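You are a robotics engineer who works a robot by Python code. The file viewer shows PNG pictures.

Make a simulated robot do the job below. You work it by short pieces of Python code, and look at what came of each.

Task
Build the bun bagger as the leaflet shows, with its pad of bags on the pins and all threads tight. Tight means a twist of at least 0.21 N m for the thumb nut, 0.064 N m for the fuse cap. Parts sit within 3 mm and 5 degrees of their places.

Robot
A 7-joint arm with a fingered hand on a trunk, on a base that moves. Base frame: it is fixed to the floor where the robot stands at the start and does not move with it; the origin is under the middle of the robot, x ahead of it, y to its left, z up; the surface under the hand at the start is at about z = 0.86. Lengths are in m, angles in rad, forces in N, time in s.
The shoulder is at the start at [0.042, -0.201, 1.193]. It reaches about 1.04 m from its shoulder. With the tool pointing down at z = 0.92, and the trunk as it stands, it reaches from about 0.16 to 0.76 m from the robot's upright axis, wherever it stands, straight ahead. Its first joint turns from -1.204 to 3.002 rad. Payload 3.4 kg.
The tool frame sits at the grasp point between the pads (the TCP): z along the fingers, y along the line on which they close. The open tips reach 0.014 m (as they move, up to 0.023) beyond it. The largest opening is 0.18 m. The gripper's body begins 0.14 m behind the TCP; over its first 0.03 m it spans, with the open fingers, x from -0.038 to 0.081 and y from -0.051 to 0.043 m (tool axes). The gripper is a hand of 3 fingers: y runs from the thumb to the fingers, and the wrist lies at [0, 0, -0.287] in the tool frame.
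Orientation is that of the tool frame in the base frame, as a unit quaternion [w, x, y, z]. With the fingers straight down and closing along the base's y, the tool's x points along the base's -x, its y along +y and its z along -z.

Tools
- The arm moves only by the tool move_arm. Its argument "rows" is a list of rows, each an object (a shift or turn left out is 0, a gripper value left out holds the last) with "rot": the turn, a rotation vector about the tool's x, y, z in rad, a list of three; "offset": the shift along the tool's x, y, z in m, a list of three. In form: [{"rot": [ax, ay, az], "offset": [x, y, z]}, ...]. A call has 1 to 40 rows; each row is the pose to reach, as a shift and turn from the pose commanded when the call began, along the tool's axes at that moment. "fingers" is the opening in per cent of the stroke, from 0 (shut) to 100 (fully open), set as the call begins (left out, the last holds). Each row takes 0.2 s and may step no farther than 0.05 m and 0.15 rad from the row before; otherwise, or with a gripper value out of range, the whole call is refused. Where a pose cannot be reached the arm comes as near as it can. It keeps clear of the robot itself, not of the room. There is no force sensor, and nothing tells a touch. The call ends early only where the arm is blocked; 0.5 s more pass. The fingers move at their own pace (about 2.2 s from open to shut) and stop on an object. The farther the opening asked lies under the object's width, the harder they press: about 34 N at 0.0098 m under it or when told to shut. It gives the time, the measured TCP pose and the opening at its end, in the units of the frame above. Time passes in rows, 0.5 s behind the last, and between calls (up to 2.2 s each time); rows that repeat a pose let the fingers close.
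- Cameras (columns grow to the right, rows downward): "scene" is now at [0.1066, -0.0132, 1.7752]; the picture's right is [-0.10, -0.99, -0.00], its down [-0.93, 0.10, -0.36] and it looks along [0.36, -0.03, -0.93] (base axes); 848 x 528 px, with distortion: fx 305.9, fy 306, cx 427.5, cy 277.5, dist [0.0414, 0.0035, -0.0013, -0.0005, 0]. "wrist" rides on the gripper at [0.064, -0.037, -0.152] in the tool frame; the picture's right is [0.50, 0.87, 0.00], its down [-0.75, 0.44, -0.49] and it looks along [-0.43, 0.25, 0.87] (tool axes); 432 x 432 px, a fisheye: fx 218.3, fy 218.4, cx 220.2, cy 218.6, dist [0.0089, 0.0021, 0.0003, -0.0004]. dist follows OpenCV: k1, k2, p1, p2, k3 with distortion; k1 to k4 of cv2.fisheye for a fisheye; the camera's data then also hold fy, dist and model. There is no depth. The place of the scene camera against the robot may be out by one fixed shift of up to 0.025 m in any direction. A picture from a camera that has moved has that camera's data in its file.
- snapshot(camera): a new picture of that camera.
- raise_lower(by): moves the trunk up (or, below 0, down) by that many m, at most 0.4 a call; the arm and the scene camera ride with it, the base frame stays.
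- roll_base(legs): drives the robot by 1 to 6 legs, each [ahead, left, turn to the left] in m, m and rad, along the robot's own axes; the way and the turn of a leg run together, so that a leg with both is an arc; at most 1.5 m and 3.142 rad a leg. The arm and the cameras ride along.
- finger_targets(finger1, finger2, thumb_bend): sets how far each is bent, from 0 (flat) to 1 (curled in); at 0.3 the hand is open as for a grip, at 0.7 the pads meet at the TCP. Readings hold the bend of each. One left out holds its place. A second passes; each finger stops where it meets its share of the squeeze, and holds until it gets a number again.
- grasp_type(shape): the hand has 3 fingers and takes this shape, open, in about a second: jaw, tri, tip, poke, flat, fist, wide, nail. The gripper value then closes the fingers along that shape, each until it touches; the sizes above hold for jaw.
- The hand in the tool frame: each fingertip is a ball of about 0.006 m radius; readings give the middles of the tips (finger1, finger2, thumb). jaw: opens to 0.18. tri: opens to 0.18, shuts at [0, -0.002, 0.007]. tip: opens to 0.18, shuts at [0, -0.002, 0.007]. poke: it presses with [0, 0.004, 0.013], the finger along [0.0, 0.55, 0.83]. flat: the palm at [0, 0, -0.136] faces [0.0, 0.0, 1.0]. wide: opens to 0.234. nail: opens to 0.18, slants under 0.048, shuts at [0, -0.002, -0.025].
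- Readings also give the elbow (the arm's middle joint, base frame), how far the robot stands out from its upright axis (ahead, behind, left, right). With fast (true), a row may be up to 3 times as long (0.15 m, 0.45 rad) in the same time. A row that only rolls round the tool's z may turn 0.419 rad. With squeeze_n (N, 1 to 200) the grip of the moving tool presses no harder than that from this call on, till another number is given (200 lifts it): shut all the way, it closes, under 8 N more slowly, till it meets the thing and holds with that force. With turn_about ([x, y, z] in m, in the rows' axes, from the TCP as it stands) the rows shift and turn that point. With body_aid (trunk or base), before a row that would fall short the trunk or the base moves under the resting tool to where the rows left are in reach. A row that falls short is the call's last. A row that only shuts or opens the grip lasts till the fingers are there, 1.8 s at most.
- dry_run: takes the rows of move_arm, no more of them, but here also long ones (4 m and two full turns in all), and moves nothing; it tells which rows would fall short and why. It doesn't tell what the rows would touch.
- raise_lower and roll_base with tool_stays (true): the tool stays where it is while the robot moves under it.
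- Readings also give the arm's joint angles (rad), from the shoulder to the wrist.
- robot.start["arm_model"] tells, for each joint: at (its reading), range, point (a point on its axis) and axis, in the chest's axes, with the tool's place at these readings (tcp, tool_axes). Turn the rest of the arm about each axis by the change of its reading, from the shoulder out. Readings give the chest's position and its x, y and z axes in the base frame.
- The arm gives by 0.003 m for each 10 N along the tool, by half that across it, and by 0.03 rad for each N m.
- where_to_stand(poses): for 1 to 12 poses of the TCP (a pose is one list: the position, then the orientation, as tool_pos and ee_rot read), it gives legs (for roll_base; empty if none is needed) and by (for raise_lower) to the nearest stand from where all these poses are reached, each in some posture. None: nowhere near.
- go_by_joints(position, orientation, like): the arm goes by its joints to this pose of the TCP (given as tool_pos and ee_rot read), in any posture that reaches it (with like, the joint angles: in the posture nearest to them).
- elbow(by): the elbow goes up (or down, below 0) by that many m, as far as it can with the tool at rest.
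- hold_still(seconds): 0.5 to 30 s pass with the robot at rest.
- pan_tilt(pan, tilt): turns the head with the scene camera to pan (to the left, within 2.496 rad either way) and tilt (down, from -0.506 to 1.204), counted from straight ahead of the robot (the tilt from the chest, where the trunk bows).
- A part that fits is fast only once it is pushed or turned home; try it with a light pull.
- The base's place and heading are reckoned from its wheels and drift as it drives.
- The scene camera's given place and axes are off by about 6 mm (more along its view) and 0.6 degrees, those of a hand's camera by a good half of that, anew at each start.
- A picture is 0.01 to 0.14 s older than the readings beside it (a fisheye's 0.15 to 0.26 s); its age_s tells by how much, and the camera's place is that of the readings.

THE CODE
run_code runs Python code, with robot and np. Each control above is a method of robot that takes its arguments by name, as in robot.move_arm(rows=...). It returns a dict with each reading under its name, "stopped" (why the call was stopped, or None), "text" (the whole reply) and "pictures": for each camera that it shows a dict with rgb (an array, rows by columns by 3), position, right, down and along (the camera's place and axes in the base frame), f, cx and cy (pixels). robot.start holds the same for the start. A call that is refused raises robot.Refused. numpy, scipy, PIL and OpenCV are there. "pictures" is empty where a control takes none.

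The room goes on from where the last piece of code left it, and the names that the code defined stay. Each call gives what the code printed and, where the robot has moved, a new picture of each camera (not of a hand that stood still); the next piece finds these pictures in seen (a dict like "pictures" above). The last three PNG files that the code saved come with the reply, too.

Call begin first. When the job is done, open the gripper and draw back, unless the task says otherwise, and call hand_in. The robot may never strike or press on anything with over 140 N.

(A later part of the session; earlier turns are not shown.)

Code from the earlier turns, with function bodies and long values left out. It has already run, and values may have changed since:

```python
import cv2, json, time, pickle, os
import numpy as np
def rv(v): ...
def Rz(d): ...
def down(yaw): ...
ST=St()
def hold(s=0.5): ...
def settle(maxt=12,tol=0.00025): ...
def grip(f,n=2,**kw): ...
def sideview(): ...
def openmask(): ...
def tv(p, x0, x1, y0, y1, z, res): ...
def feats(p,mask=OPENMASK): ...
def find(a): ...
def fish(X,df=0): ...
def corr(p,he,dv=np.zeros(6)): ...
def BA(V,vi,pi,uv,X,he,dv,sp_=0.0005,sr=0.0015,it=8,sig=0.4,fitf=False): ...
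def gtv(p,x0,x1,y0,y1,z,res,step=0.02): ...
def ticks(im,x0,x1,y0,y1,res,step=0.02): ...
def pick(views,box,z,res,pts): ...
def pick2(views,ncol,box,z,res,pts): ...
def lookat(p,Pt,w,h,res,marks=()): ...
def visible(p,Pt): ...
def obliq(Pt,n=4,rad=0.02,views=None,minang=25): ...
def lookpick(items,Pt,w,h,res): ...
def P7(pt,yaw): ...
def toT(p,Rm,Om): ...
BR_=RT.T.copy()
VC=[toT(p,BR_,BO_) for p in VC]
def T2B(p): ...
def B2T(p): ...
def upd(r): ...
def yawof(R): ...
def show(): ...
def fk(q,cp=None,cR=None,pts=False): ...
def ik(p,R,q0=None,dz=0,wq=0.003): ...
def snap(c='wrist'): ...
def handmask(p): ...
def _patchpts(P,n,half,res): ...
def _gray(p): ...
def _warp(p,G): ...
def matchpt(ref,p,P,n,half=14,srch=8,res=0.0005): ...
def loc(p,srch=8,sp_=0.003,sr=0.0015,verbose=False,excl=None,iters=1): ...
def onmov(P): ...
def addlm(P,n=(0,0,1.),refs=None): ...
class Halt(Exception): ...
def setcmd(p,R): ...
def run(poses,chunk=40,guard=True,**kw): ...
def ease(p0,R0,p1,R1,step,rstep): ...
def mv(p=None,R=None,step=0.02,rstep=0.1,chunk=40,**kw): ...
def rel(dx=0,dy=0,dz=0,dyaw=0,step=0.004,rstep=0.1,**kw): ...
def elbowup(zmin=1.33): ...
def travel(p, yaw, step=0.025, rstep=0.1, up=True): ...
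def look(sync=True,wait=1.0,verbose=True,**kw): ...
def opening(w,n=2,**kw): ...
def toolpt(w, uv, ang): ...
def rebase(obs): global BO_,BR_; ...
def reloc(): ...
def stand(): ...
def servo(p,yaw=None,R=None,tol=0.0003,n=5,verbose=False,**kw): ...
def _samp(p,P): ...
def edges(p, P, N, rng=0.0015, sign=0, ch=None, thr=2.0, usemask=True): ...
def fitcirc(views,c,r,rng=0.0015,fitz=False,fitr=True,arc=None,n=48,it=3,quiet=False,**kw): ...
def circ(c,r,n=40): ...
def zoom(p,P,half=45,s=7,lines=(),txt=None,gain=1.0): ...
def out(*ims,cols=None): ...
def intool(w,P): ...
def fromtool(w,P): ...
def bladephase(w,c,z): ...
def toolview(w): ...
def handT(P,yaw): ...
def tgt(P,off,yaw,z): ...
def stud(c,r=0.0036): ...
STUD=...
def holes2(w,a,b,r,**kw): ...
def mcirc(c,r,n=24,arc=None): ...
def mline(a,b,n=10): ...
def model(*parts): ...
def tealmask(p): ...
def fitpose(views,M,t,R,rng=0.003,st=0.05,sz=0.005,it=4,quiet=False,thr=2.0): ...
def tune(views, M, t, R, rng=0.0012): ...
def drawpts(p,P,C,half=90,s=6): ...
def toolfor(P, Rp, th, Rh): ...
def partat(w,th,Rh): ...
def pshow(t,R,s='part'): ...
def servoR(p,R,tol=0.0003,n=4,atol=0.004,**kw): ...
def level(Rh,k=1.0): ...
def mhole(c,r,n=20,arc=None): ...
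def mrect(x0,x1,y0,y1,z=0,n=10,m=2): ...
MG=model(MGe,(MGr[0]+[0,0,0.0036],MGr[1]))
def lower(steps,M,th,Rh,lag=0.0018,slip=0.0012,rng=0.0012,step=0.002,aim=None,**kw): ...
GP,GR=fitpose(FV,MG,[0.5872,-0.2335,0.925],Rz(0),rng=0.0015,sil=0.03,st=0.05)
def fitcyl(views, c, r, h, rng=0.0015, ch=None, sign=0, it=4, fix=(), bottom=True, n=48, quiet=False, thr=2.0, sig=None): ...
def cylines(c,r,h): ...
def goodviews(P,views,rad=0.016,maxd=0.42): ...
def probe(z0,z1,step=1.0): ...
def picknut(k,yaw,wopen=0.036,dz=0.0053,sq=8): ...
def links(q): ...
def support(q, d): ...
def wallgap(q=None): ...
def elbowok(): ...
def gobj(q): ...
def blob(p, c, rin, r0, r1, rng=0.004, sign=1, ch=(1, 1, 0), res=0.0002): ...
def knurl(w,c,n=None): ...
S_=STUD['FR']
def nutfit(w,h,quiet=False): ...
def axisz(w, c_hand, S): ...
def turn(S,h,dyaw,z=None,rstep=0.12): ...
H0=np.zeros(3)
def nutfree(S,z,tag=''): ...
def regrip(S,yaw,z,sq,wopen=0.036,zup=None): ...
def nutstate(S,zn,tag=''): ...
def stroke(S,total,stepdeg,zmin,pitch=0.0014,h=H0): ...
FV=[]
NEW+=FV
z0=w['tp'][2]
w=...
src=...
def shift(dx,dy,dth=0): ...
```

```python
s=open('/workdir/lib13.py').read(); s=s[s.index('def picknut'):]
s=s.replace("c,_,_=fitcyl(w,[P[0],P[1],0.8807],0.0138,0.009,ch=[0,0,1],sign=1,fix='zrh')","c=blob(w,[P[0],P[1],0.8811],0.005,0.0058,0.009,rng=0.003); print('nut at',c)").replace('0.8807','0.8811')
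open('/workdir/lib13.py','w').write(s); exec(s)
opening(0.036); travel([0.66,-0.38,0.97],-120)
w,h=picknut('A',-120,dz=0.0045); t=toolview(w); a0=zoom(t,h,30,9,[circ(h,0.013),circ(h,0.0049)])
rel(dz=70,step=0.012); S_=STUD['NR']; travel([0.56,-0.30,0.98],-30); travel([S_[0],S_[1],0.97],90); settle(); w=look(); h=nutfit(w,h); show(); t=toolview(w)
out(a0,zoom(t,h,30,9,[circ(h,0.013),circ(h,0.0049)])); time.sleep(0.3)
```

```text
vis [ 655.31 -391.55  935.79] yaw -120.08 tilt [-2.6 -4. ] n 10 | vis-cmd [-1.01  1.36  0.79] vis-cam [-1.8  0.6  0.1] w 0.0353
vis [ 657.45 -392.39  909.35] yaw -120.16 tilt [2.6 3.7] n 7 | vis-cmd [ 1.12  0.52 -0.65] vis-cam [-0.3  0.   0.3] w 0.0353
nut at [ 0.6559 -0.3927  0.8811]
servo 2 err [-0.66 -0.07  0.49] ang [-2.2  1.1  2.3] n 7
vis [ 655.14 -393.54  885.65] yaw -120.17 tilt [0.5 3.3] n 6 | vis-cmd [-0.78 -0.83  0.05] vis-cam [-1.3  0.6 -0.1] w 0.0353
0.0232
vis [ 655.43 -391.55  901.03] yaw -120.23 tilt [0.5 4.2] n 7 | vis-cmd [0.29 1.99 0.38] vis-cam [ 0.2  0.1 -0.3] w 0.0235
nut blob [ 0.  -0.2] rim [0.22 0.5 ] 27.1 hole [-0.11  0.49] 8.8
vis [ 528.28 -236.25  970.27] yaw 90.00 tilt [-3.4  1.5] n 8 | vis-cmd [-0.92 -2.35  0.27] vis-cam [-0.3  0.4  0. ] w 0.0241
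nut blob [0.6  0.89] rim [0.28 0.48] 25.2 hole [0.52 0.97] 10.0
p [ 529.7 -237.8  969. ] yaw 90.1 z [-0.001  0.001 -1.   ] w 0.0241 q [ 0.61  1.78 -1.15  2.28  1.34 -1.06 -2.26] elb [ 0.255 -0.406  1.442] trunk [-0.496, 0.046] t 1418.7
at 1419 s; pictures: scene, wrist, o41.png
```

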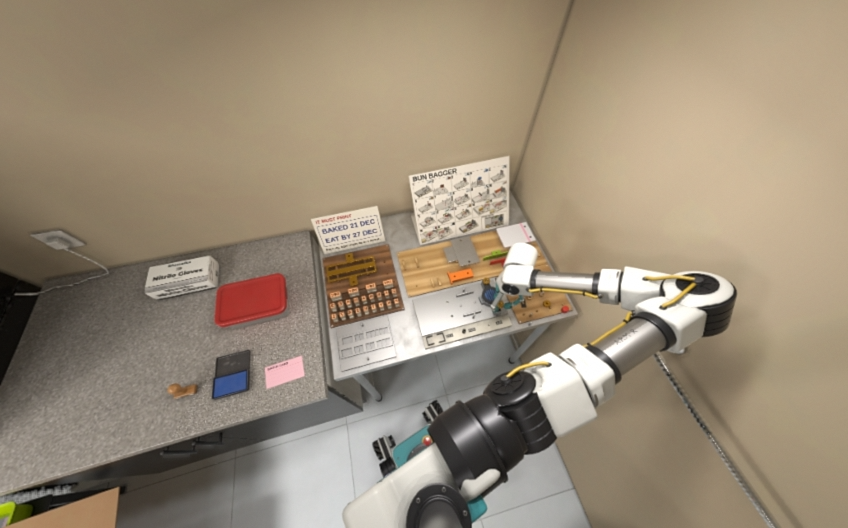

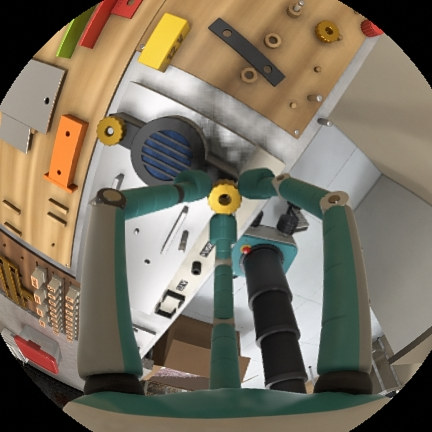

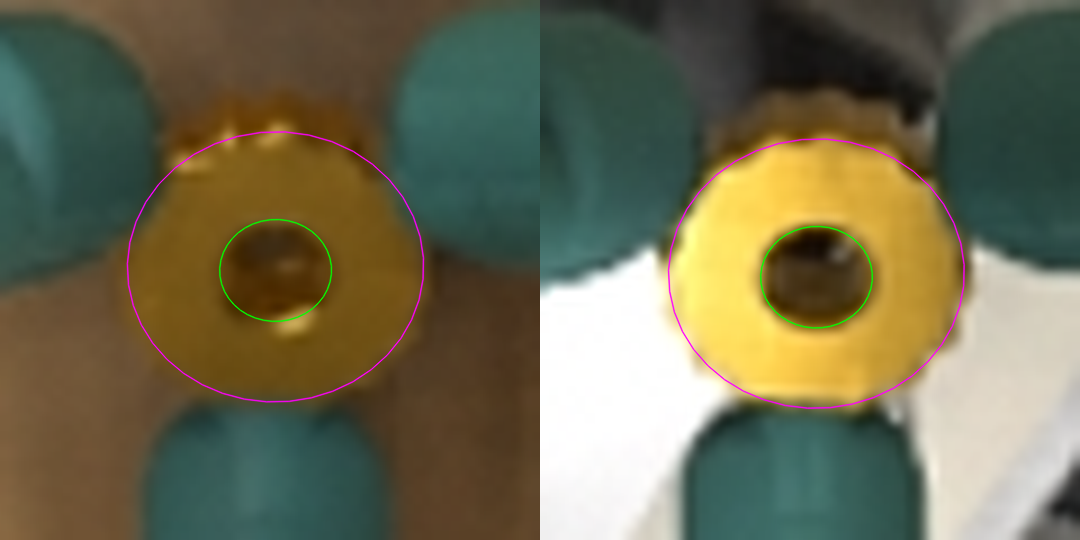

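```python
src=r'''
def startnut(S,h,yaw,ztop):
    # ztop: the nut's top when it meets the thread
    zc=ztop-h[2]; mv(tgt(S,h,yaw,zc+0.006),yaw,step=0.006); w=look(verbose=False); h=nutfit(w,h)
    w=servoR(tgt(S,h,yaw,zc+0.0035),down(yaw),tol=0.0003,n=6,atol=0.02); h=nutfit(w,h); print('nut at',(partat(w,h,np.eye(3))[0]*1000).round(2))
    for i in range(6):
        rel(dz=-1,step=0.001); w=look(sync=False,verbose=False,wait=0.7); L=w['tp'][2]-ST.cp_[2]; print('cmd %.1f lag %.1f'%(ST.cp_[2]*1000,L*1000),(partat(w,h,np.eye(3))[0]*1000).round(1))
        if ST.cp_[2]<zc-0.0004 or L>0.0013: break
    h2=nutfit(w,h); return w,h
'''
open('/workdir/lib21.py','w').write(src); exec(src)
w,h=startnut(S_,h,90,0.945); a0=zoom(w,w['tp'],28,9)
ST.zn=0.945; s,done,sl=stroke(S_,281.25,56.25,0.9435,h=h); a1=zoom(s['w'],s['w']['tp'],28,9)
z1=s['w']['tp'][2]; mv([*ST.cp_[:2],z1+0.002],ST.cR_); s=nutstate(S_,ST.zn,'pull'); mv([*ST.cp_[:2],z1],ST.cR_); show()
out(a0,a1); time.sleep(0.3)
```

```text
nut blob [0.52 0.89] rim [0.06 0.61] 25.0 hole [0.52 1.07] 9.9
servo 2 err [-0.21 -0.08  0.3 ] ang [ 0.3  5.2 -0.4] n 8
nut blob [0.32 0.89] rim [0.01 0.47] 25.0 hole [0.34 0.93] 10.0
nut at [ 529.43 -234.02  948.2 ]
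cmd 951.7 lag 0.8 [ 529.7 -234.4  948. ]
cmd 950.7 lag 1.0 [ 529.8 -234.1  947.2]
cmd 949.7 lag 1.5 [ 529.8 -234.4  946.7]
nut blob [0.72 0.89] rim [0.62 0.6 ] 25.7 hole [0.64 0.86] 9.9
grip yaw 90 ylag 0.01 tcpz 950.2 lag 0.4 [-0.7 -0.3] nutz 945.5 miss 0.3 knurl 3.9 (10) w 0.0243
 yaw 34 ylag 0.28 tcpz 949.0 lag -0.6 [0.1 0.5] nutz 946.2 miss -0.5 knurl 4.9 (12) w 0.0243
 yaw -22 ylag 0.33 tcpz 949.3 lag -0.0 [-0.  -0.2] nutz 946.6 miss -0.8 knurl 4.8 (7) w 0.0242
 yaw -79 ylag 0.40 tcpz 949.0 lag -0.1 [1.3 0.5] nutz 945.4 miss 1.7 knurl 4.4 (3) w 0.0243
 yaw -135 ylag -0.06 tcpz 947.8 lag -1.1 [ 0.9 -0.2] nutz 941.8 miss 0.4 knurl 7.8 (2) w 0.0234
 yaw -191 ylag 0.39 tcpz 948.1 lag -0.6 [ 0.  -0.5] nutz 943.2 miss -1.4 knurl -9.4 (2) w 0.0233
pull yaw -191 ylag 0.40 tcpz 948.2 lag -1.9 [ 0.2 -0.5] nutz 942.9 miss -1.5 knurl -9.7 (3) w 0.0232
p [ 530.1 -235.1  947.3] yaw 169.2 z [-0.002  0.002 -1.   ] w 0.0232 q [ 0.68  1.74 -1.24  2.26  1.29 -1.06  2.66] elb [ 0.26  -0.405  1.42 ] trunk [-0.496, 0.046] t 1444.5
at 1444 s; pictures: scene, wrist, o42.png
```

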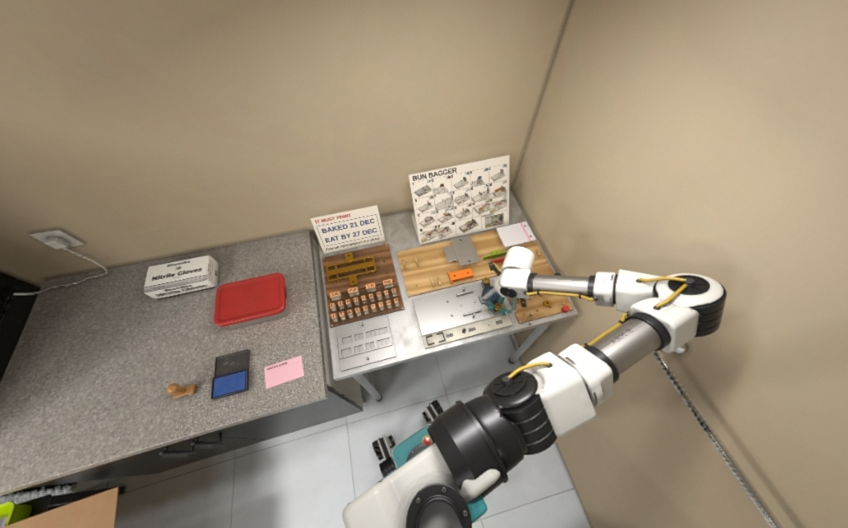

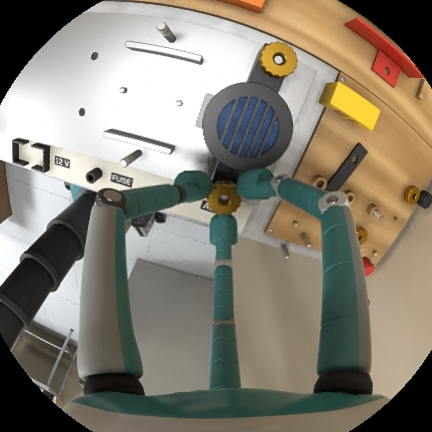

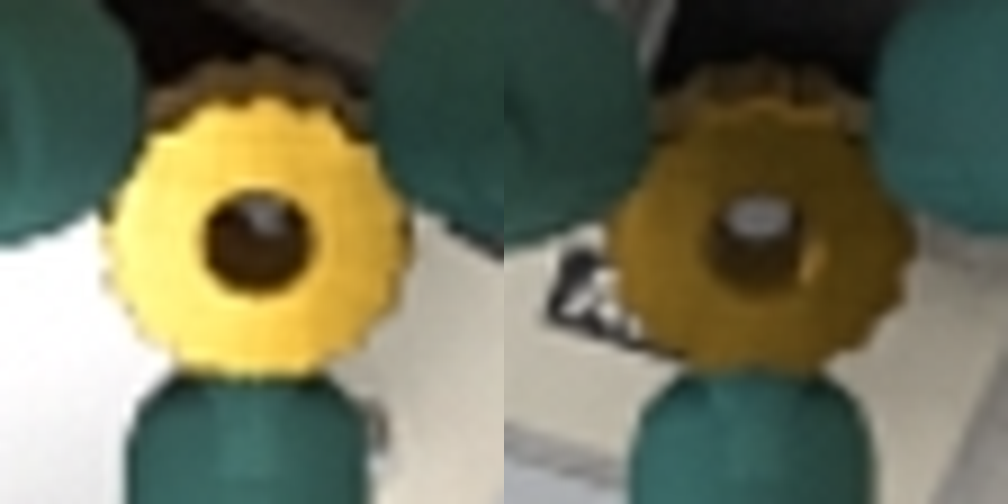

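```python
s=open('/workdir/lib19.py').read().replace("def nutstate(S,zn,tag=''):","def nutstate(S,zn,tag='',quiet=False):").replace("    print(tag,'yaw","    if not quiet: print(tag,'yaw").replace("s=nutstate(S,ST.zn)\n        d=","s=nutstate(S,ST.zn,quiet=True); log.append((round(ST.yaw),round(s['dy'],2),round(s['z']*1000,1),round(s['ph']),round(s['amp'])))\n        d=").replace("ph0=s['ph']; done=0","ph0=s['ph']; done=0; log=[]").replace("print('slip or load');","print([tuple(map(float,l)) for l in log],'slip or load');").replace("    return s,done,False","    print([tuple(map(float,l)) for l in log]); return s,done,False").replace("abs(d)>6 and s['amp']>4","abs(d)>7 and s['amp']>5 and ST.zn<zslip").replace("h=H0):","h=H0,zslip=1):")
open('/workdir/lib19.py','w').write(s); exec(s)
tot=281
for k in range(4):
    regrip(S_,90,max(0.944,ST.zn+0.003),9,zup=max(0.946,ST.zn+0.003)); s,done,sl=stroke(S_,281.25,56.25,0.9437,zslip=0.9395); tot+=done
    if sl: break
print(tot,ST.zn); show()
```

```text
servo 2 err [-0.07 -0.05  0.02] ang [ 2.  -6.   2.1] n 10
grip yaw 90 ylag 0.05 tcpz 946.6 lag -0.3 [0.5 0.1] nutz 945.4 miss 0.8 knurl -4.3 (11) w 0.0244
[(34.0, 0.34, 944.5, 1.0, 13.0), (-22.0, 0.26, 945.0, 0.0, 9.0), (-79.0, 0.32, 942.1, 0.0, 5.0), (-135.0, 0.32, 941.1, 2.0, 5.0), (-191.0, 0.21, 941.6, 2.0, 5.0)]
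servo 0 err [ 0.26 -0.   -0.39] ang [-1.2  1.6 -3.1] n 10
grip yaw 90 ylag 0.06 tcpz 945.9 lag -0.3 [-0.2  0.2] nutz 944.4 miss 0.2 knurl -9.8 (12) w 0.0247
[(34.0, -0.01, 943.6, -9.0, 11.0), (-22.0, 0.05, 943.9, -10.0, 8.0), (-79.0, 0.08, 941.7, 11.0, 7.0), (-135.0, 0.09, 941.9, -10.0, 3.0), (-191.0, -0.12, 940.8, -8.0, 3.0)]
servo 0 err [-0.14  0.29  0.27] ang [ 1.1  1.1 -0.4] n 10
grip yaw 90 ylag -0.03 tcpz 944.1 lag -0.3 [0. 0.] nutz 942.7 miss 0.1 knurl 0.5 (15) w 0.0234
[(34.0, 0.03, 942.8, 3.0, 14.0), (-22.0, 0.08, 943.0, 2.0, 9.0), (-79.0, 0.24, 941.1, 2.0, 6.0), (-135.0, 0.25, 939.8, 2.0, 6.0), (-191.0, 0.37, 939.3, 2.0, 6.0)]
servo 0 err [-0.06 -0.17  0.3 ] ang [-4.5 -2.3 -2.1] n 8
grip yaw 90 ylag -0.04 tcpz 943.7 lag 0.0 [-0.2  0.2] nutz 942.3 miss 0.2 knurl -3.9 (11) w 0.0261
[(34.0, -0.11, 940.8, -2.0, 11.0), (-22.0, -0.02, 941.8, -4.0, 10.0), (-79.0, 0.05, 939.9, -3.0, 7.0), (-135.0, 0.01, 938.7, -2.0, 5.0), (-191.0, -0.04, 939.1, -1.0, 8.0)]
1406.0 0.9395312499999988
p [ 529.2 -235.6  943. ] yaw 168.7 z [ 0.003 -0.005 -1.   ] w 0.0256 q [ 0.57  1.75 -1.15  2.27  1.29 -1.04  2.68] elb [ 0.262 -0.404  1.423] trunk [-0.486, 0.057] t 1562.8
at 1563 s; pictures: scene, wrist
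```

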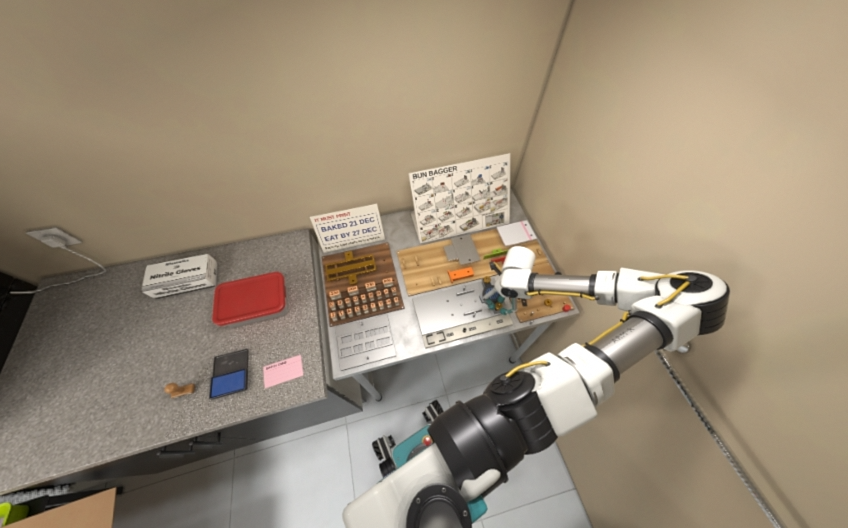

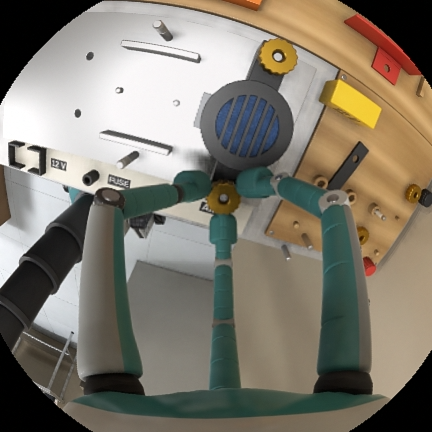

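```python
for k in range(3):
    regrip(S_,90,0.9435,10,zup=0.946); s,done,sl=stroke(S_,236.25,33.75,0.9433); tot+=done
    if sl: break
print(tot,ST.zn); show()
```

```text
servo 0 err [ 0.34 -0.25 -0.11] ang [ 1.6 -0.4 -1.9] n 9
grip yaw 90 ylag 0.03 tcpz 943.2 lag -0.4 [ 0.  -0.1] nutz 941.4 miss -0.1 knurl 7.9 (12) w 0.0239
[(56.0, -0.1, 939.3, 7.0, 8.0), (22.0, -0.16, 939.6, 4.0, 10.0), (-11.0, -0.07, 940.0, 5.0, 8.0), (-45.0, 0.01, 940.2, 4.0, 7.0), (-79.0, -0.01, 938.8, 6.0, 5.0), (-112.0, 0.24, 936.6, 5.0, 4.0), (-146.0, -0.15, 938.5, 6.0, 4.0)]
servo 1 err [ 0.35 -0.18 -0.36] ang [ 3.3  8.5 -0.1] n 9
grip yaw 90 ylag 0.02 tcpz 943.4 lag -0.5 [0.6 0.1] nutz 940.0 miss 0.6 knurl -7.3 (10) w 0.0236
[(56.0, -0.29, 939.5, -6.0, 8.0), (22.0, -0.14, 939.2, 5.0, 11.0)] slip or load
1709.75 0.9383499999999986
p [ 530.9 -234.3  943.1] yaw 22.4 z [-0.005  0.005 -1.   ] w 0.0232 q [ 0.44  1.76 -1.03  2.26  1.31 -1.02 -1.05] elb [ 0.269 -0.401  1.426] trunk [-0.486, 0.057] t 1615.7
at 1616 s; pictures: scene, wrist
```

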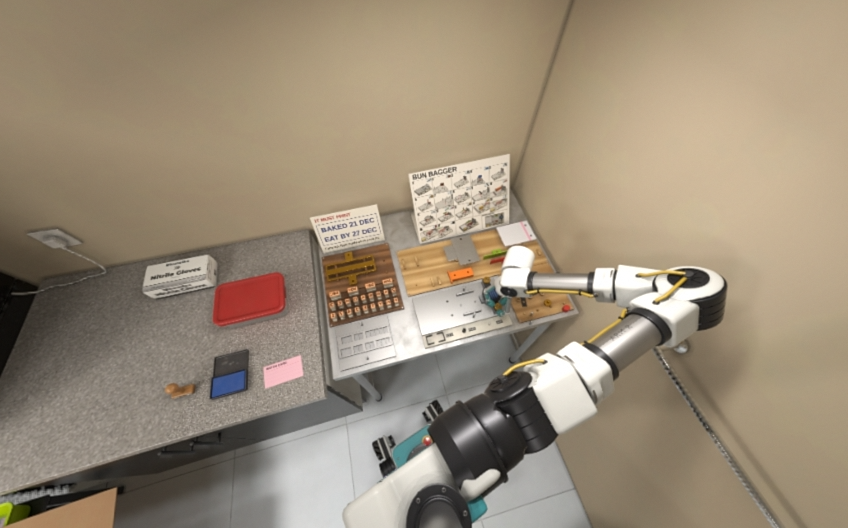

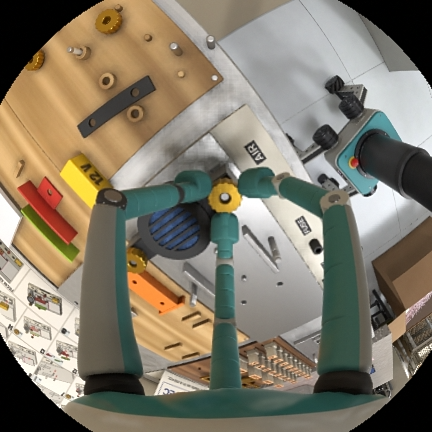

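```python
src=r'''
def tighten(S,yaw0,z,sq,span=40,goal=0.85,zup=0.946,maxwind=12.5):
    regrip(S,yaw0,z,sq,zup=zup); hold(1.8); s=nutstate(S,ST.zn,quiet=True); d0=s['dy']; ph=s['ph']; wind=0; log=[]; n=0; w0=ST.w; res='more'
    for k in range(int(span/5)):
        turn(S,H0,-5); s=nutstate(S,ST.zn,quiet=True); wind+=(s['ph']-ph+8)%22.5-8; ph=s['ph']; log.append((round(float(s['dy']-d0),2),round(float(wind),1),round(float(s['amp']))))
        n=n+1 if s['dy']-d0>goal else 0
        if ST.w<w0-0.004: res='lost'; break
        if n>=2: res='tight'; break
        if wind>maxwind: res='slip'; break
    print(res,'(lag,windup,amp)',log,'w',ST.w)
    if res!='lost': turn(S,H0,min(5,max(0,wind-3)))
    opening(0.038,n=1); hold(0.6); return res,s
'''
open('/workdir/lib22.py','w').write(src); exec(src)
ST.zn=0.9378
for k in range(3):
    res,s=tighten(S_,50,0.941,22)
    if res!='more': break
```

```text
servo 0 err [-0.09 -0.25 -0.6 ] ang [-4.6 -6.6  2.9] n 12
more (lag,windup,amp) [(0.34, 3.4, 12), (0.49, 5.1, 11), (0.33, 3.9, 11), (0.2, 4.8, 11), (0.5, 4.4, 9), (0.38, 4.9, 9), (0.34, 4.9, 9), (0.31, 5.6, 7)] w 0.0224
servo 2 err [ 0.02  0.46 -0.78] ang [ 2.5 -2.1  2.5] n 11
more (lag,windup,amp) [(0.41, 5.3, 12), (0.56, 9.3, 9), (0.73, 9.9, 10), (0.53, 8.5, 10), (0.67, 9.4, 10), (0.64, 10.1, 10), (0.66, 10.7, 9), (0.9, 11.8, 9)] w 0.023
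servo 2 err [-0.32 -0.02  0.06] ang [ 4.2  2.7 -3. ] n 12
slip (lag,windup,amp) [(-0.02, 6.1, 12), (0.19, 10.1, 10), (0.45, 14.0, 13)] w 0.0233
at 1688 s; pictures: scene, wrist
```

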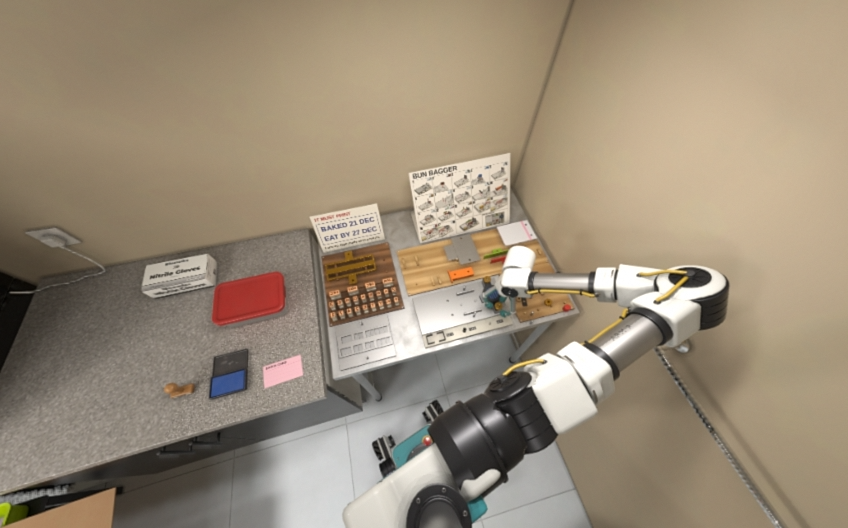

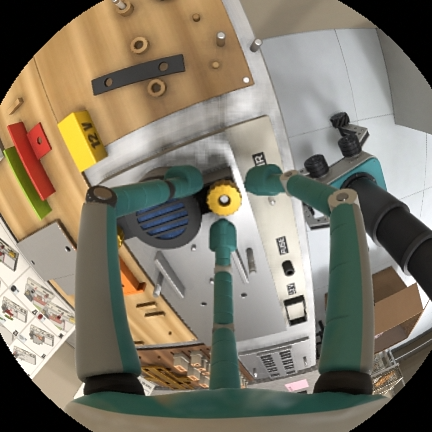

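```python
res,s=tighten(S_,48,0.9408,30,span=30,goal=0.8,maxwind=16)
rel(dz=35,step=0.008); opening(0.18); travel([0.55,-0.234,0.985],-30); v1=look(); travel([0.55,-0.234,0.985],-120); v2=look()
c,r=fitcirc([tealmask(v) for v in (v1,v2)],[S_[0],S_[1],0.938],0.013,rng=0.0015,ch=[1,1,-1],sign=-1,n=96,fitz=True)
```

```text
servo 0 err [0.1  0.11 0.04] ang [-6.4  1.1 -1.1] n 13
more (lag,windup,amp) [(-0.04, 5.8, 10), (0.35, 10.3, 12), (0.87, 13.6, 10), (0.76, 10.4, 10), (0.6, 12.6, 10), (0.79, 6.7, 10)] w 0.0254
vis [ 550.26 -233.31  984.24] yaw -30.13 tilt [-1.4  0.2] n 12 | vis-cmd [ 0.26  0.69 -0.76] vis-cam [-1.  -0.8 -0.1] w 0.1793
vis [ 550.56 -234.83  984.77] yaw -119.96 tilt [ 3.5 -3.2] n 14 | vis-cmd [ 0.56 -0.83 -0.23] vis-cam [-1.1  1.2  0.9] w 0.1793
circ [ 529.9  -234.67  936.5 ] d 25.76 n 168 med 0.28
at 1723 s; pictures: scene, wrist
```

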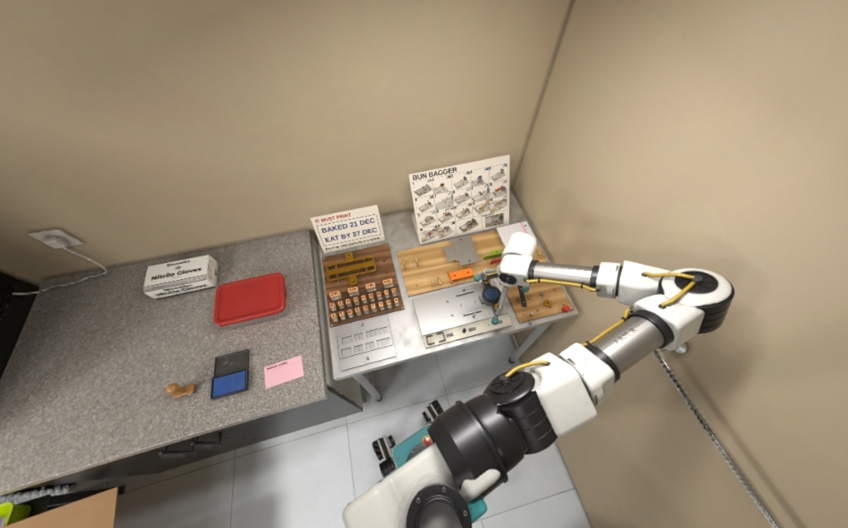

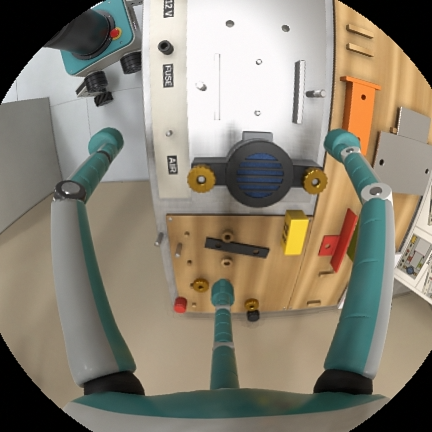

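```python
PV=[]
for p_,y_ in [([0.50,-0.36,0.955],-120),([0.47,-0.33,0.945],-120),([0.48,-0.355,0.945],-210),([0.48,-0.355,0.945],-30),([0.48,-0.36,0.945],45)]:
    travel(p_,y_); PV.append(look()); print(wallgap(),ST.el)
P1=np.array([0.484,-0.3613,0.895]); P2=np.array([0.457,-0.3487,0.889])
out(*[lookat(v,[0.470,-0.355,0.88],0.07,0.07,0.07/380) for v in PV],*[lookat(VC[i],[0.470,-0.355,0.88],0.07,0.07,0.07/380) for i in (17,21,3,19,10)],cols=5); time.sleep(0.3)
```

```text
vis [ 500.39 -358.29  954.13] yaw -119.99 tilt [ 3.5 -3. ] n 7 | vis-cmd [ 0.39  1.71 -0.87] vis-cam [-1.3  1.1  0.4] w 0.1793
(np.float64(0.07196675883953524), 'elbow') [ 0.2248 -0.401   1.4831]
vis [ 469.25 -329.74  946.28] yaw -120.07 tilt [-6.9  0.4] n 7 | vis-cmd [-0.75  0.26  1.28] vis-cam [ 0.1  0.  -0.4] w 0.1793
(np.float64(0.07415548094627311), 'elbow') [ 0.2174 -0.3991  1.4966]
vis [ 479.79 -357.01  945.76] yaw 150.28 tilt [-2.9 -2.5] n 7 | vis-cmd [-0.21 -2.01  0.76] vis-cam [0.9 0.2 0. ] w 0.1793
(np.float64(0.07031779590407039), 'elbow') [ 0.215  -0.4009  1.4891]
vis [ 479.55 -353.92  944.58] yaw -30.15 tilt [3.6 9.4] n 7 | vis-cmd [-0.45  1.08 -0.42] vis-cam [-0.5 -0.3 -0. ] w 0.1793
(np.float64(0.0739155614152901), 'elbow') [ 0.226  -0.3983  1.4993]
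vis [ 480.56 -361.19  945.43] yaw 44.86 tilt [-0.8 -1.9] n 7 | vis-cmd [ 0.56 -1.19  0.43] vis-cam [-0.3 -0.8  0.3] w 0.1793
(np.float64(0.07604558579304893), 'elbow') [ 0.2282 -0.395   1.5064]
at 1751 s; pictures: scene, wrist, o43.png
```

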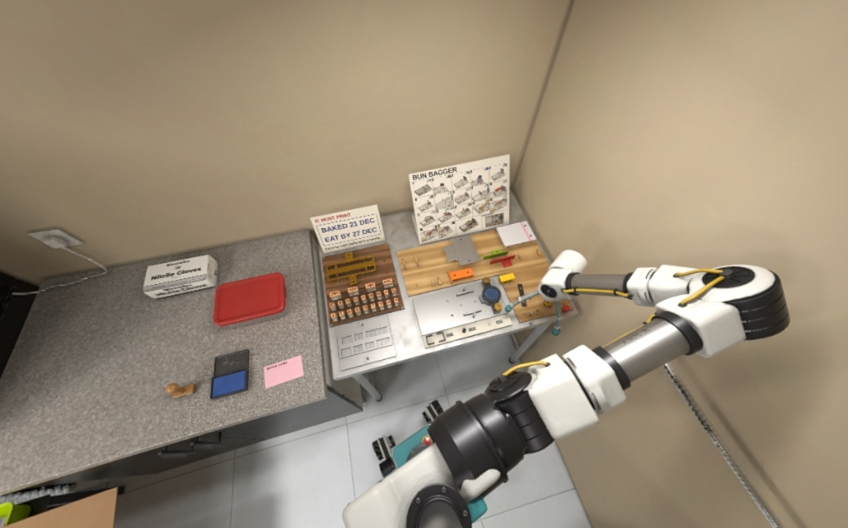

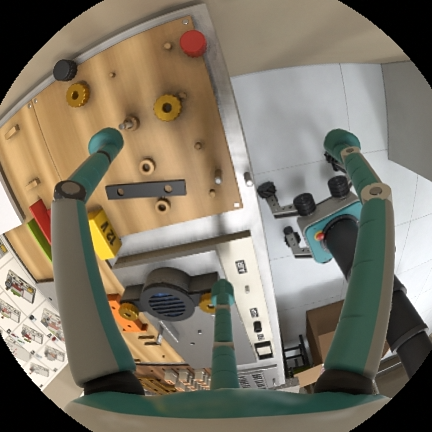

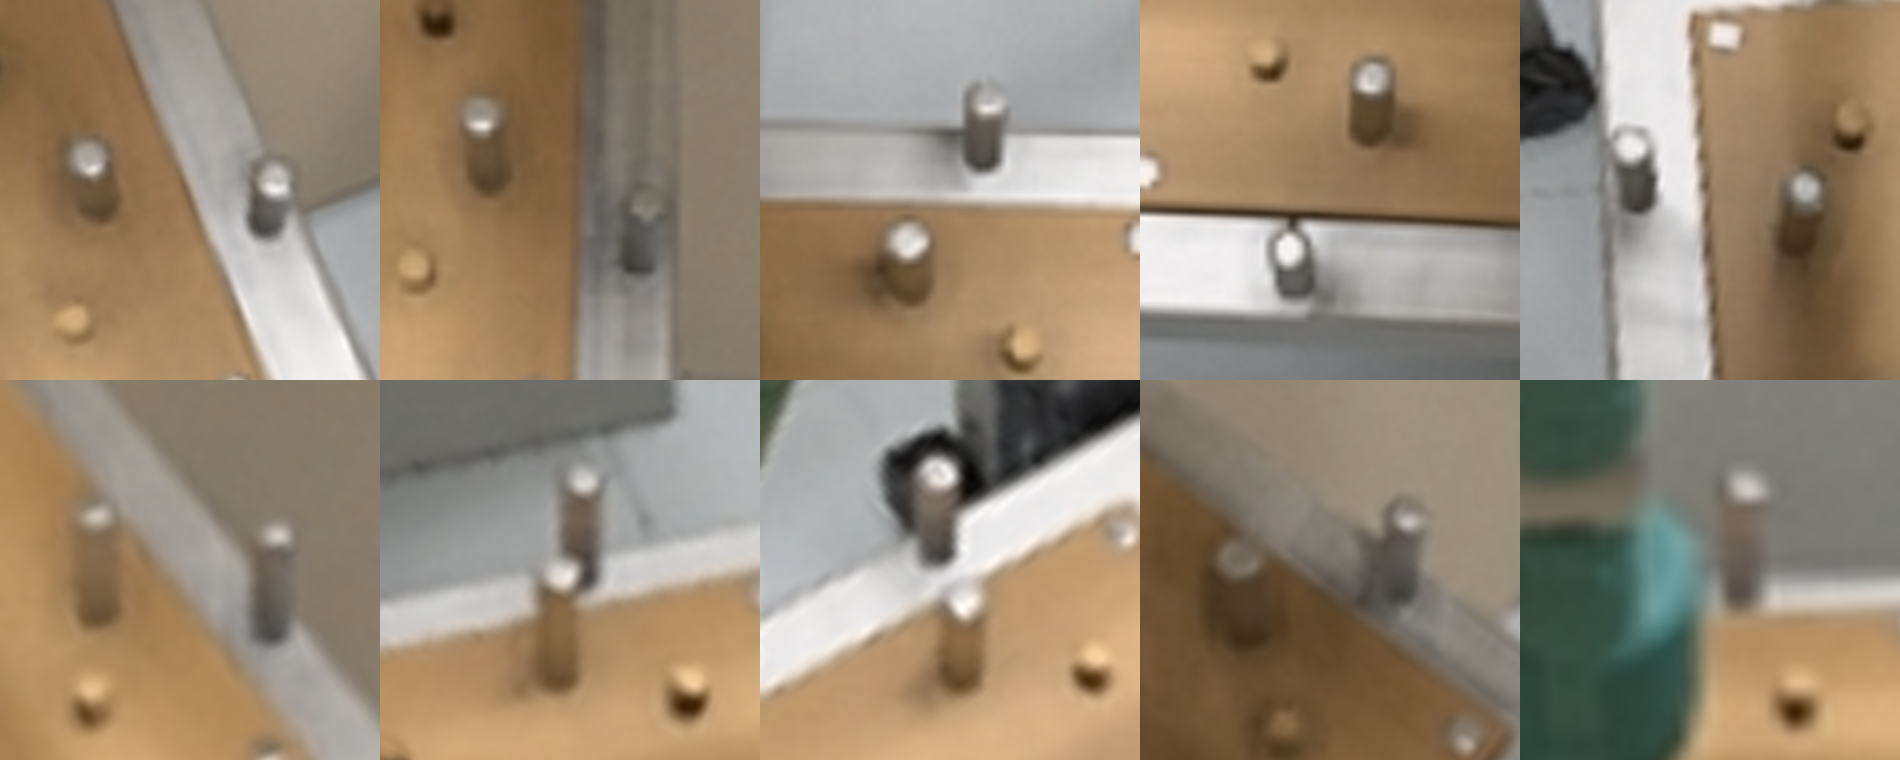

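View /workdir/panel7.png

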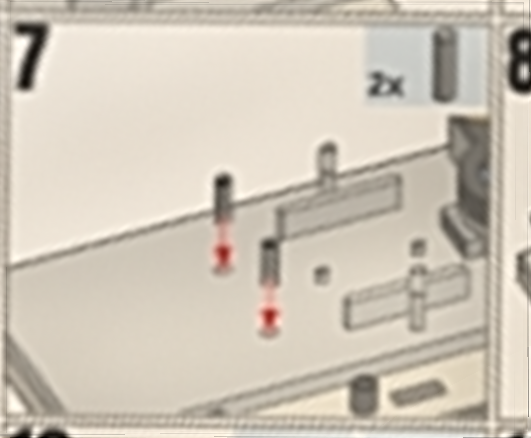

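View /workdir/lib12.py

```text
     1	
     2	def fitcyl(views,c,r,h,rng=0.0015,ch=None,sign=0,it=4,fix=(),bottom=True,n=48,quiet=False,thr=2.0,sig=None):
     3	    # c: centre of the top; returns c,r,h
     4	    if isinstance(views,dict): views=[views]
     5	    views=[tealmask(v) for v in views]; x=np.r_[c,r,h].astype(float); x0=x.copy(); a=np.linspace(0,2*np.pi,n,endpoint=False); N=np.c_[np.cos(a),np.sin(a),0*a]
     6	    def pts(x,low): return x[:3]+x[3]*N-np.outer(low*x[4],[0,0,1.])
     7	    for k in range(it):
     8	        ob=[]
     9	        for v in views:
    10	            low=(((v['position']-(x[:3]+x[3]*N))*N).sum(1)>0)*1.; P=pts(x,low)
    11	            d,s=edges(v,P,N,max(0.0009,rng*0.6**k),ch=ch,sign=sign,thr=thr); ok=(s>0)&(bottom|(low==0))
    12	            if ok.sum()<5: continue
    13	            U=proj(v,P+d[:,None]*N); Tn=proj(v,P+d[:,None]*N+1e-4*np.cross(N,[0,0,1.]))-U; Tn/=np.linalg.norm(Tn,axis=1)[:,None]
    14	            ob.append((v,low,ok,U[ok],np.c_[-Tn[:,1],Tn[:,0]][ok]))
    15	        if not ob: print('fitcyl: no edges'); return x[:3],x[3],x[4]
    16	        f=lambda x:np.concatenate([((proj(v,pts(x,low)[ok])-U)*nn).sum(1) for v,low,ok,U,nn in ob])
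    17	        pw=np.array([1e5 if nm in fix else 100 for nm in 'xyzrh']); w=np.ones(len(f(x)))
    18	        for j in range(4):
    19	            s=least_squares(lambda x:np.r_[f(x)*w/0.4,(x-x0)*pw],x,x_scale=1e-3); x=s.x; e=f(x); w=1/np.sqrt(1+(e/0.3)**2)
    20	    sd=np.sqrt(np.diag(np.linalg.inv(s.jac.T@s.jac)))
    21	    if not quiet: print('cyl',(x[:3]*1000).round(2),'d %.2f h %.2f'%(x[3]*2000,x[4]*1000),'n',len(e),'med %.2f'%np.median(np.abs(e)),'sd',(sd*1000).round(2))
    22	    return x[:3],x[3],x[4]
    23	def cylines(c,r,h): return [circ(c,r),circ(np.array(c)-[0,0,h],r)]
    24	
```

View /workdir/lib13.py

```text
     1	def picknut(k,yaw,wopen=0.036,dz=0.0053,sq=8):
     2	    P=NUT[k]; opening(wopen); travel([P[0],P[1],0.935],yaw); w=look()
     3	    mv([P[0],P[1],0.91],yaw,step=0.008); w=look(); c=blob(w,[P[0],P[1],0.8811],0.005,0.0058,0.009,rng=0.003); print('nut at',c)
     4	    w=servoR([c[0],c[1],0.902],down(yaw),tol=0.0005,n=2,atol=0.02)
     5	    mv([c[0],c[1],0.8811+dz],step=0.005); w=look()
     6	    if abs(w['tp'][2]-0.8811-dz)>0.0005: mv([c[0],c[1],0.8811+dz]); w=look()
     7	    zg=w['tp'][2]; grip(0,n=1,squeeze_n=sq); hold(1.5); print(ST.w)
     8	    rel(dz=15); w=look(); h=nutfit(w,[0,0.001,0.8811-zg]); return w,h
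     9	
```

View /workdir/lib14.py

```text
     1	
     2	WALL=-0.556
     3	def links(q):
     4	    R=np.eye(3); t=np.zeros(3); J=[]; A=[]
     5	    for i in range(7):
     6	        J.append(ST.cp+ST.cR@(R@_P[i]+t)); A.append(ST.cR@R@_A[i])
     7	        Ri=rv(_A[i]*(q[i]-_q0[i])); t=t+R@(_P[i]-Ri@_P[i]); R=R@Ri
     8	    return np.array(J),np.array(A)
     9	def support(q,d):
    10	    # how far each part of the arm stands out along d
    11	    J,A=links(q); d=unit(d); p,R=fk(q)
    12	    def cyl(c,a,r,h0,h1): k=a@d; return c@d+max(h0*k,h1*k)+r*np.sqrt(max(0,1-k*k))
    13	    L=(J[5]-J[4])@A[4]; T=J[4]+L*A[4]; o=unit(T-J[5]); e=np.cross(o,A[4])
    14	    box=lambda c,ax,hs: c@d+sum(h*abs(a@d) for a,h in zip(ax,hs))
    15	    return dict(elbow=cyl(J[3],A[3],0.066,-0.05,0.05),fore=cyl(J[4],A[4],0.058,-0.06,0.06),tube=cyl(J[4],A[4],0.042,0,L),bracket=box(T,[o,e,A[4]],[0.04,0.042,0.042]),wrist=cyl(J[5],o,0.046,-0.048,0.03),hand=cyl(p,R[:,2],0.052,-0.25,-0.135),cam=(p+R@np.array([0.066,-0.038,-0.162]))@d+0.022)
    16	def wallgap(q=None):
    17	    s=support(ST.q if q is None else q,[0,-1,0]); k=max(s,key=s.get); return -WALL-s[k],k
    18	def elbowok():
    19	    e=ST.el; d=np.linalg.norm([max(0,e[0]-RAIL[0]),e[1]-RAIL[1],e[2]-RAIL[2]])
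    20	    return wallgap()[0]>0.010 and d>0.125
    21	def gobj(q):
    22	    p,R=fk(q); pb=BR_.T@(p-BO_); r=upd(robot.go_by_joints(position=pb.tolist(),orientation=R2q(BR_.T@R),like=[float(a) for a in q])); setcmd(ST.p,ST.R); return r
    23	
```

View /workdir/lib7.py

```text
     1	
     2	class Halt(Exception): pass
     3	def setcmd(p,R): ST.cp_=np.array(p,float).copy(); ST.cR_=np.array(R).copy()
     4	RAIL=np.array([0.24,-0.495,1.19])
     5	def run(poses,chunk=40,guard=True,**kw):
     6	    while poses:
     7	        ch=poses[:chunk]; poses=poses[chunk:]
     8	        r=upd(robot.move_arm(rows=mkrows(ch,ST.cp_,ST.cR_),**kw))
     9	        if r['stopped']:
    10	            setcmd(ST.p,ST.R); raise Halt(r['stopped'])
    11	        setcmd(*ch[-1])
    12	        if guard and not elbowok(): show(); raise Halt('elbow guard')
    13	    return r
    14	def ease(p0,R0,p1,R1,step,rstep):
    15	    w=Rot.from_matrix(R0.T@R1).as_rotvec(); n=max(1,int(np.ceil(max(np.linalg.norm(p1-p0)/step,np.linalg.norm(w)/rstep)-1e-9)))
    16	    return [(p0+(p1-p0)*k/n,R0@rv(w*k/n)) for k in range(1,n+1)]
    17	def mv(p=None,R=None,step=0.02,rstep=0.1,chunk=40,**kw):
    18	    p=ST.cp_.copy() if p is None else np.array(p,float); R=ST.cR_.copy() if R is None else (down(R) if np.isscalar(R) else R)
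    19	    return run(ease(ST.cp_,ST.cR_,p,R,step,rstep),chunk,**kw)
    20	def rel(dx=0,dy=0,dz=0,dyaw=0,step=0.004,rstep=0.1,**kw):
    21	    return mv(ST.cp_+np.array([dx,dy,dz])/1000,Rz(dyaw)@ST.cR_,step,rstep,**kw)
    22	def elbowup(zmin=1.33):
    23	    if ST.el[2]<zmin-0.015: upd(robot.elbow(by=float(min(0.15,zmin-ST.el[2]))))
    24	def travel(p,yaw,step=0.025,rstep=0.1,up=True):
    25	    # yaw in degrees, unwrapped (ST.yaw holds the present one)
    26	    p=np.array(p,float); p0=ST.cp_.copy(); y0=yawof(ST.cR_); y0+=360*round((ST.yaw-y0)/360)
    27	    Rres=down(y0).T@ST.cR_; wres=Rot.from_matrix(Rres).as_rotvec()
    28	    n=max(1,int(np.ceil(max(np.linalg.norm(p-p0)/step,(np.radians(abs(yaw-y0))+np.linalg.norm(wres))/rstep))))
    29	    P=[(p0+(p-p0)*k/n,down(y0+(yaw-y0)*k/n)@rv(wres*(1-k/n))) for k in range(1,n+1)]
    30	    while P:
    31	        run(P[:6]); P=P[6:]
    32	        if up and ST.el[1]<-0.36 and ST.el[2]<1.31: elbowup()
    33	    ST.yaw=yaw
    34	def look(sync=True,wait=1.0,verbose=True,**kw):
    35	    if wait: hold(wait)
    36	    w=loc(snap(),**kw); ST.v=w
    37	    if verbose: print('vis',(w['tp']*1000).round(2),'yaw %.2f'%yawof(w['tR']),'tilt',(w['tR'][:2,2]*1000).round(1),'n',w['nl'],'| vis-cmd',((w['tp']-ST.cp_)*1000).round(2),'vis-cam',(w['dp']*1000).round(1),'w',ST.w)
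    38	    if sync and w['nl']>=3 and np.linalg.norm(w['tp']-ST.cp_)>0.0045 and not kw.get('free') and not ST.free: raise Halt('tool is %.1f mm off its aim: touching something?'%(np.linalg.norm(w['tp']-ST.cp_)*1000))
    39	    if sync and w['nl']>=3: setcmd(w['tp'],w['tR'])
    40	    return w
    41	def opening(w,n=2,**kw): return grip(max(0,min(100,w/0.18*100)),n,**kw)
    42	
```

View /workdir/lib1.py

```text
     1	
     2	import cv2, json, time, pickle, os
     3	import numpy as np
     4	from PIL import Image, ImageDraw
     5	from scipy.spatial.transform import Rotation as Rot
     6	from scipy.optimize import least_squares
     7	np.set_printoptions(precision=4,suppress=True,linewidth=160)
     8	def q2R(q): return Rot.from_quat([q[1],q[2],q[3],q[0]]).as_matrix()
     9	def R2q(R):
    10	    q=Rot.from_matrix(R).as_quat(); return [float(q[3]),float(q[0]),float(q[1]),float(q[2])]
    11	def rv(v): return Rot.from_rotvec(np.array(v,float)).as_matrix()
    12	def Rz(d): return rv([0,0,np.radians(d)])
    13	def Ry(d): return rv([0,np.radians(d),0])
    14	def Rx(d): return rv([np.radians(d),0,0])
    15	def unit(v): v=np.array(v,float); return v/np.linalg.norm(v)
    16	RD=np.diag([-1.,1,-1])
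    17	def down(yaw): return Rz(yaw)@RD
    18	def camR(p):
    19	    M=np.array([p['right'],p['down'],p['along']],float).T
    20	    u,s,vt=np.linalg.svd(M); return u@vt
    21	def Kof(p): return np.array([[p['f'],0,p['cx']],[0,p.get('fy',p['f']),p['cy']],[0,0,1.]])
    22	def proj(p,P):
    23	    P=np.array(P,float); sh=P.shape[:-1]; X=(P.reshape(-1,3)-p['position'])@camR(p)
    24	    d=p['dist']
    25	    if p['model']=='fisheye':
    26	        r=np.hypot(X[:,0],X[:,1])+1e-12; th=np.arctan2(r,X[:,2]); t2=th*th
    27	        td=th*(1+d[0]*t2+d[1]*t2**2+d[2]*t2**3+d[3]*t2**4)
    28	        x=X[:,0]/r*td; y=X[:,1]/r*td
    29	    else:
    30	        z=np.maximum(X[:,2],1e-6); a=X[:,0]/z; b=X[:,1]/z; r2=a*a+b*b
    31	        k=1+d[0]*r2+d[1]*r2**2+d[4]*r2**3
    32	        x=a*k+2*d[2]*a*b+d[3]*(r2+2*a*a); y=b*k+d[2]*(r2+2*b*b)+2*d[3]*a*b
    33	    return np.stack([p['f']*x+p['cx'],p['fy']*y+p['cy']],-1).reshape(sh+(2,))
    34	def ray(p,uv):
    35	    uv=np.array(uv,float); sh=uv.shape[:-1]; uv=uv.reshape(-1,2); d=p['dist']
    36	    if p['model']=='fisheye':
    37	        x=(uv[:,0]-p['cx'])/p['f']; y=(uv[:,1]-p['cy'])/p['fy']; td=np.hypot(x,y)+1e-12; th=td.copy()
    38	        for i in range(10):
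    39	            t2=th*th; th=td/(1+d[0]*t2+d[1]*t2**2+d[2]*t2**3+d[3]*t2**4)
    40	        X=np.stack([x/td*np.sin(th),y/td*np.sin(th),np.cos(th)],-1)
    41	    else:
    42	        n=cv2.undistortPoints(uv.reshape(-1,1,2),Kof(p),np.array(d,float)).reshape(-1,2)
    43	        X=np.c_[n,np.ones(len(n))]; X/=np.linalg.norm(X,axis=1)[:,None]
    44	    return (X@camR(p).T).reshape(sh+(3,))
    45	def onz(p,uv,z):
    46	    r=ray(p,uv); t=(z-p['position'][2])/r[...,2]; return p['position']+r*t[...,None]
    47	def tri(obs):
    48	    A=np.zeros((3,3)); b=np.zeros(3)
    49	    for p,uv in obs:
    50	        r=ray(p,uv); M=np.eye(3)-np.outer(r,r); A+=M; b+=M@p['position']
    51	    X=np.linalg.solve(A,b)
    52	    return X,[float(np.round(np.linalg.norm(proj(p,X)-np.array(uv)),2)) for p,uv in obs]
    53	def crop(rgb,x0,y0,x1,y1,s,name=None):
    54	    if isinstance(rgb,dict): rgb=rgb['rgb']
    55	    im=Image.fromarray(np.asarray(rgb).astype(np.uint8)).crop((x0,y0,x1,y1)).resize((int((x1-x0)*s),int((y1-y0)*s)),Image.LANCZOS)
    56	    if name: im.save(name)
    57	    return np.array(im)
    58	def planeview(p,O,ex,ey,w,h,res):
    59	    # picture of the plane O+u*ex+v*ey, u in 0..w (right), v in 0..h (down)
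    60	    u=(np.arange(int(round(w/res)))+.5)*res; v=(np.arange(int(round(h/res)))+.5)*res
    61	    P=np.array(O,float)+u[None,:,None]*np.array(ex,float)+v[:,None,None]*np.array(ey,float)
    62	    m=proj(p,P).astype(np.float32)
    63	    return cv2.remap(np.asarray(p['rgb']),m[...,0],m[...,1],cv2.INTER_CUBIC)
    64	def save(a,name): Image.fromarray(np.clip(a,0,255).astype(np.uint8)).save(name)
    65	
```

View /workdir/lib2.py

```text
     1	
     2	class St: pass
     3	ST=St(); ST.r=None; ST.log=[]
     4	def upd(r):
     5	    ST.r=r; ST.p=np.array(r['tool_pos'],float); ST.R=q2R(r['ee_rot']); ST.q=np.array(r['joint angles'],float)
     6	    if r.get('stopped'): print('STOPPED:',r['stopped'])
     7	    return r
     8	def show():
     9	    r=ST.r; print('p',ST.p,'z',ST.R[:,2].round(3),'y',ST.R[:,1].round(3),'w',r['width'],'q',ST.q,'elb',r['elbow'],'trunk',r['trunk travel left (down, up)'],'t',r['clock'])
    10	def mkrows(poses,p0,R0):
    11	    return [{'offset':(R0.T@(np.array(p)-p0)).tolist(),'rot':Rot.from_matrix(R0.T@R).as_rotvec().tolist()} for p,R in poses]
    12	def interp(p0,R0,p1,R1,step=0.04,rstep=0.12,nmin=1):
    13	    w=Rot.from_matrix(R0.T@R1).as_rotvec()
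    14	    n=max(nmin,int(np.ceil(np.linalg.norm(p1-p0)/step-1e-9)),int(np.ceil(np.linalg.norm(w)/rstep-1e-9)))
    15	    return [(p0+(p1-p0)*k/n,R0@rv(w*k/n)) for k in range(1,n+1)]
    16	def runposes(poses,p0,R0,**kw):
    17	    while poses:
    18	        ch=poses[:40]; poses=poses[40:]
    19	        r=upd(robot.move_arm(rows=mkrows(ch,p0,R0),**kw))
    20	        if r.get('stopped'): return r
    21	        p0,R0=ch[-1]
    22	    return r
    23	def goto(p=None,R=None,step=0.04,rstep=0.12,fix=0,**kw):
    24	    p=ST.p.copy() if p is None else np.array(p,float); R=ST.R.copy() if R is None else R
    25	    r=runposes(interp(ST.p,ST.R,p,R,step,rstep),ST.p,ST.R,**kw)
    26	    for i in range(fix):
    27	        if r.get('stopped'): break
    28	        e=np.linalg.norm(p-ST.p); a=np.linalg.norm(Rot.from_matrix(ST.R.T@R).as_rotvec())
    29	        if (e<0.0003 and a<0.003) or e>0.02: break
    30	        r=runposes(interp(ST.p,ST.R,p,R),ST.p,ST.R)
    31	    e=np.linalg.norm(p-ST.p)
    32	    if e>0.004: print('goto: off by',p-ST.p)
    33	    return r
    34	def dry(poses):
    35	    r=robot.dry_run(rows=mkrows(poses,ST.p,ST.R)); return r['text']
    36	def snap(c='wrist'):
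    37	    r=robot.snapshot(camera=c); p=dict(r['pictures'][c]); p['tp']=ST.p.copy(); p['tR']=ST.R.copy(); return p
    38	def hold(s=0.5): return upd(robot.hold_still(seconds=s))
    39	
```

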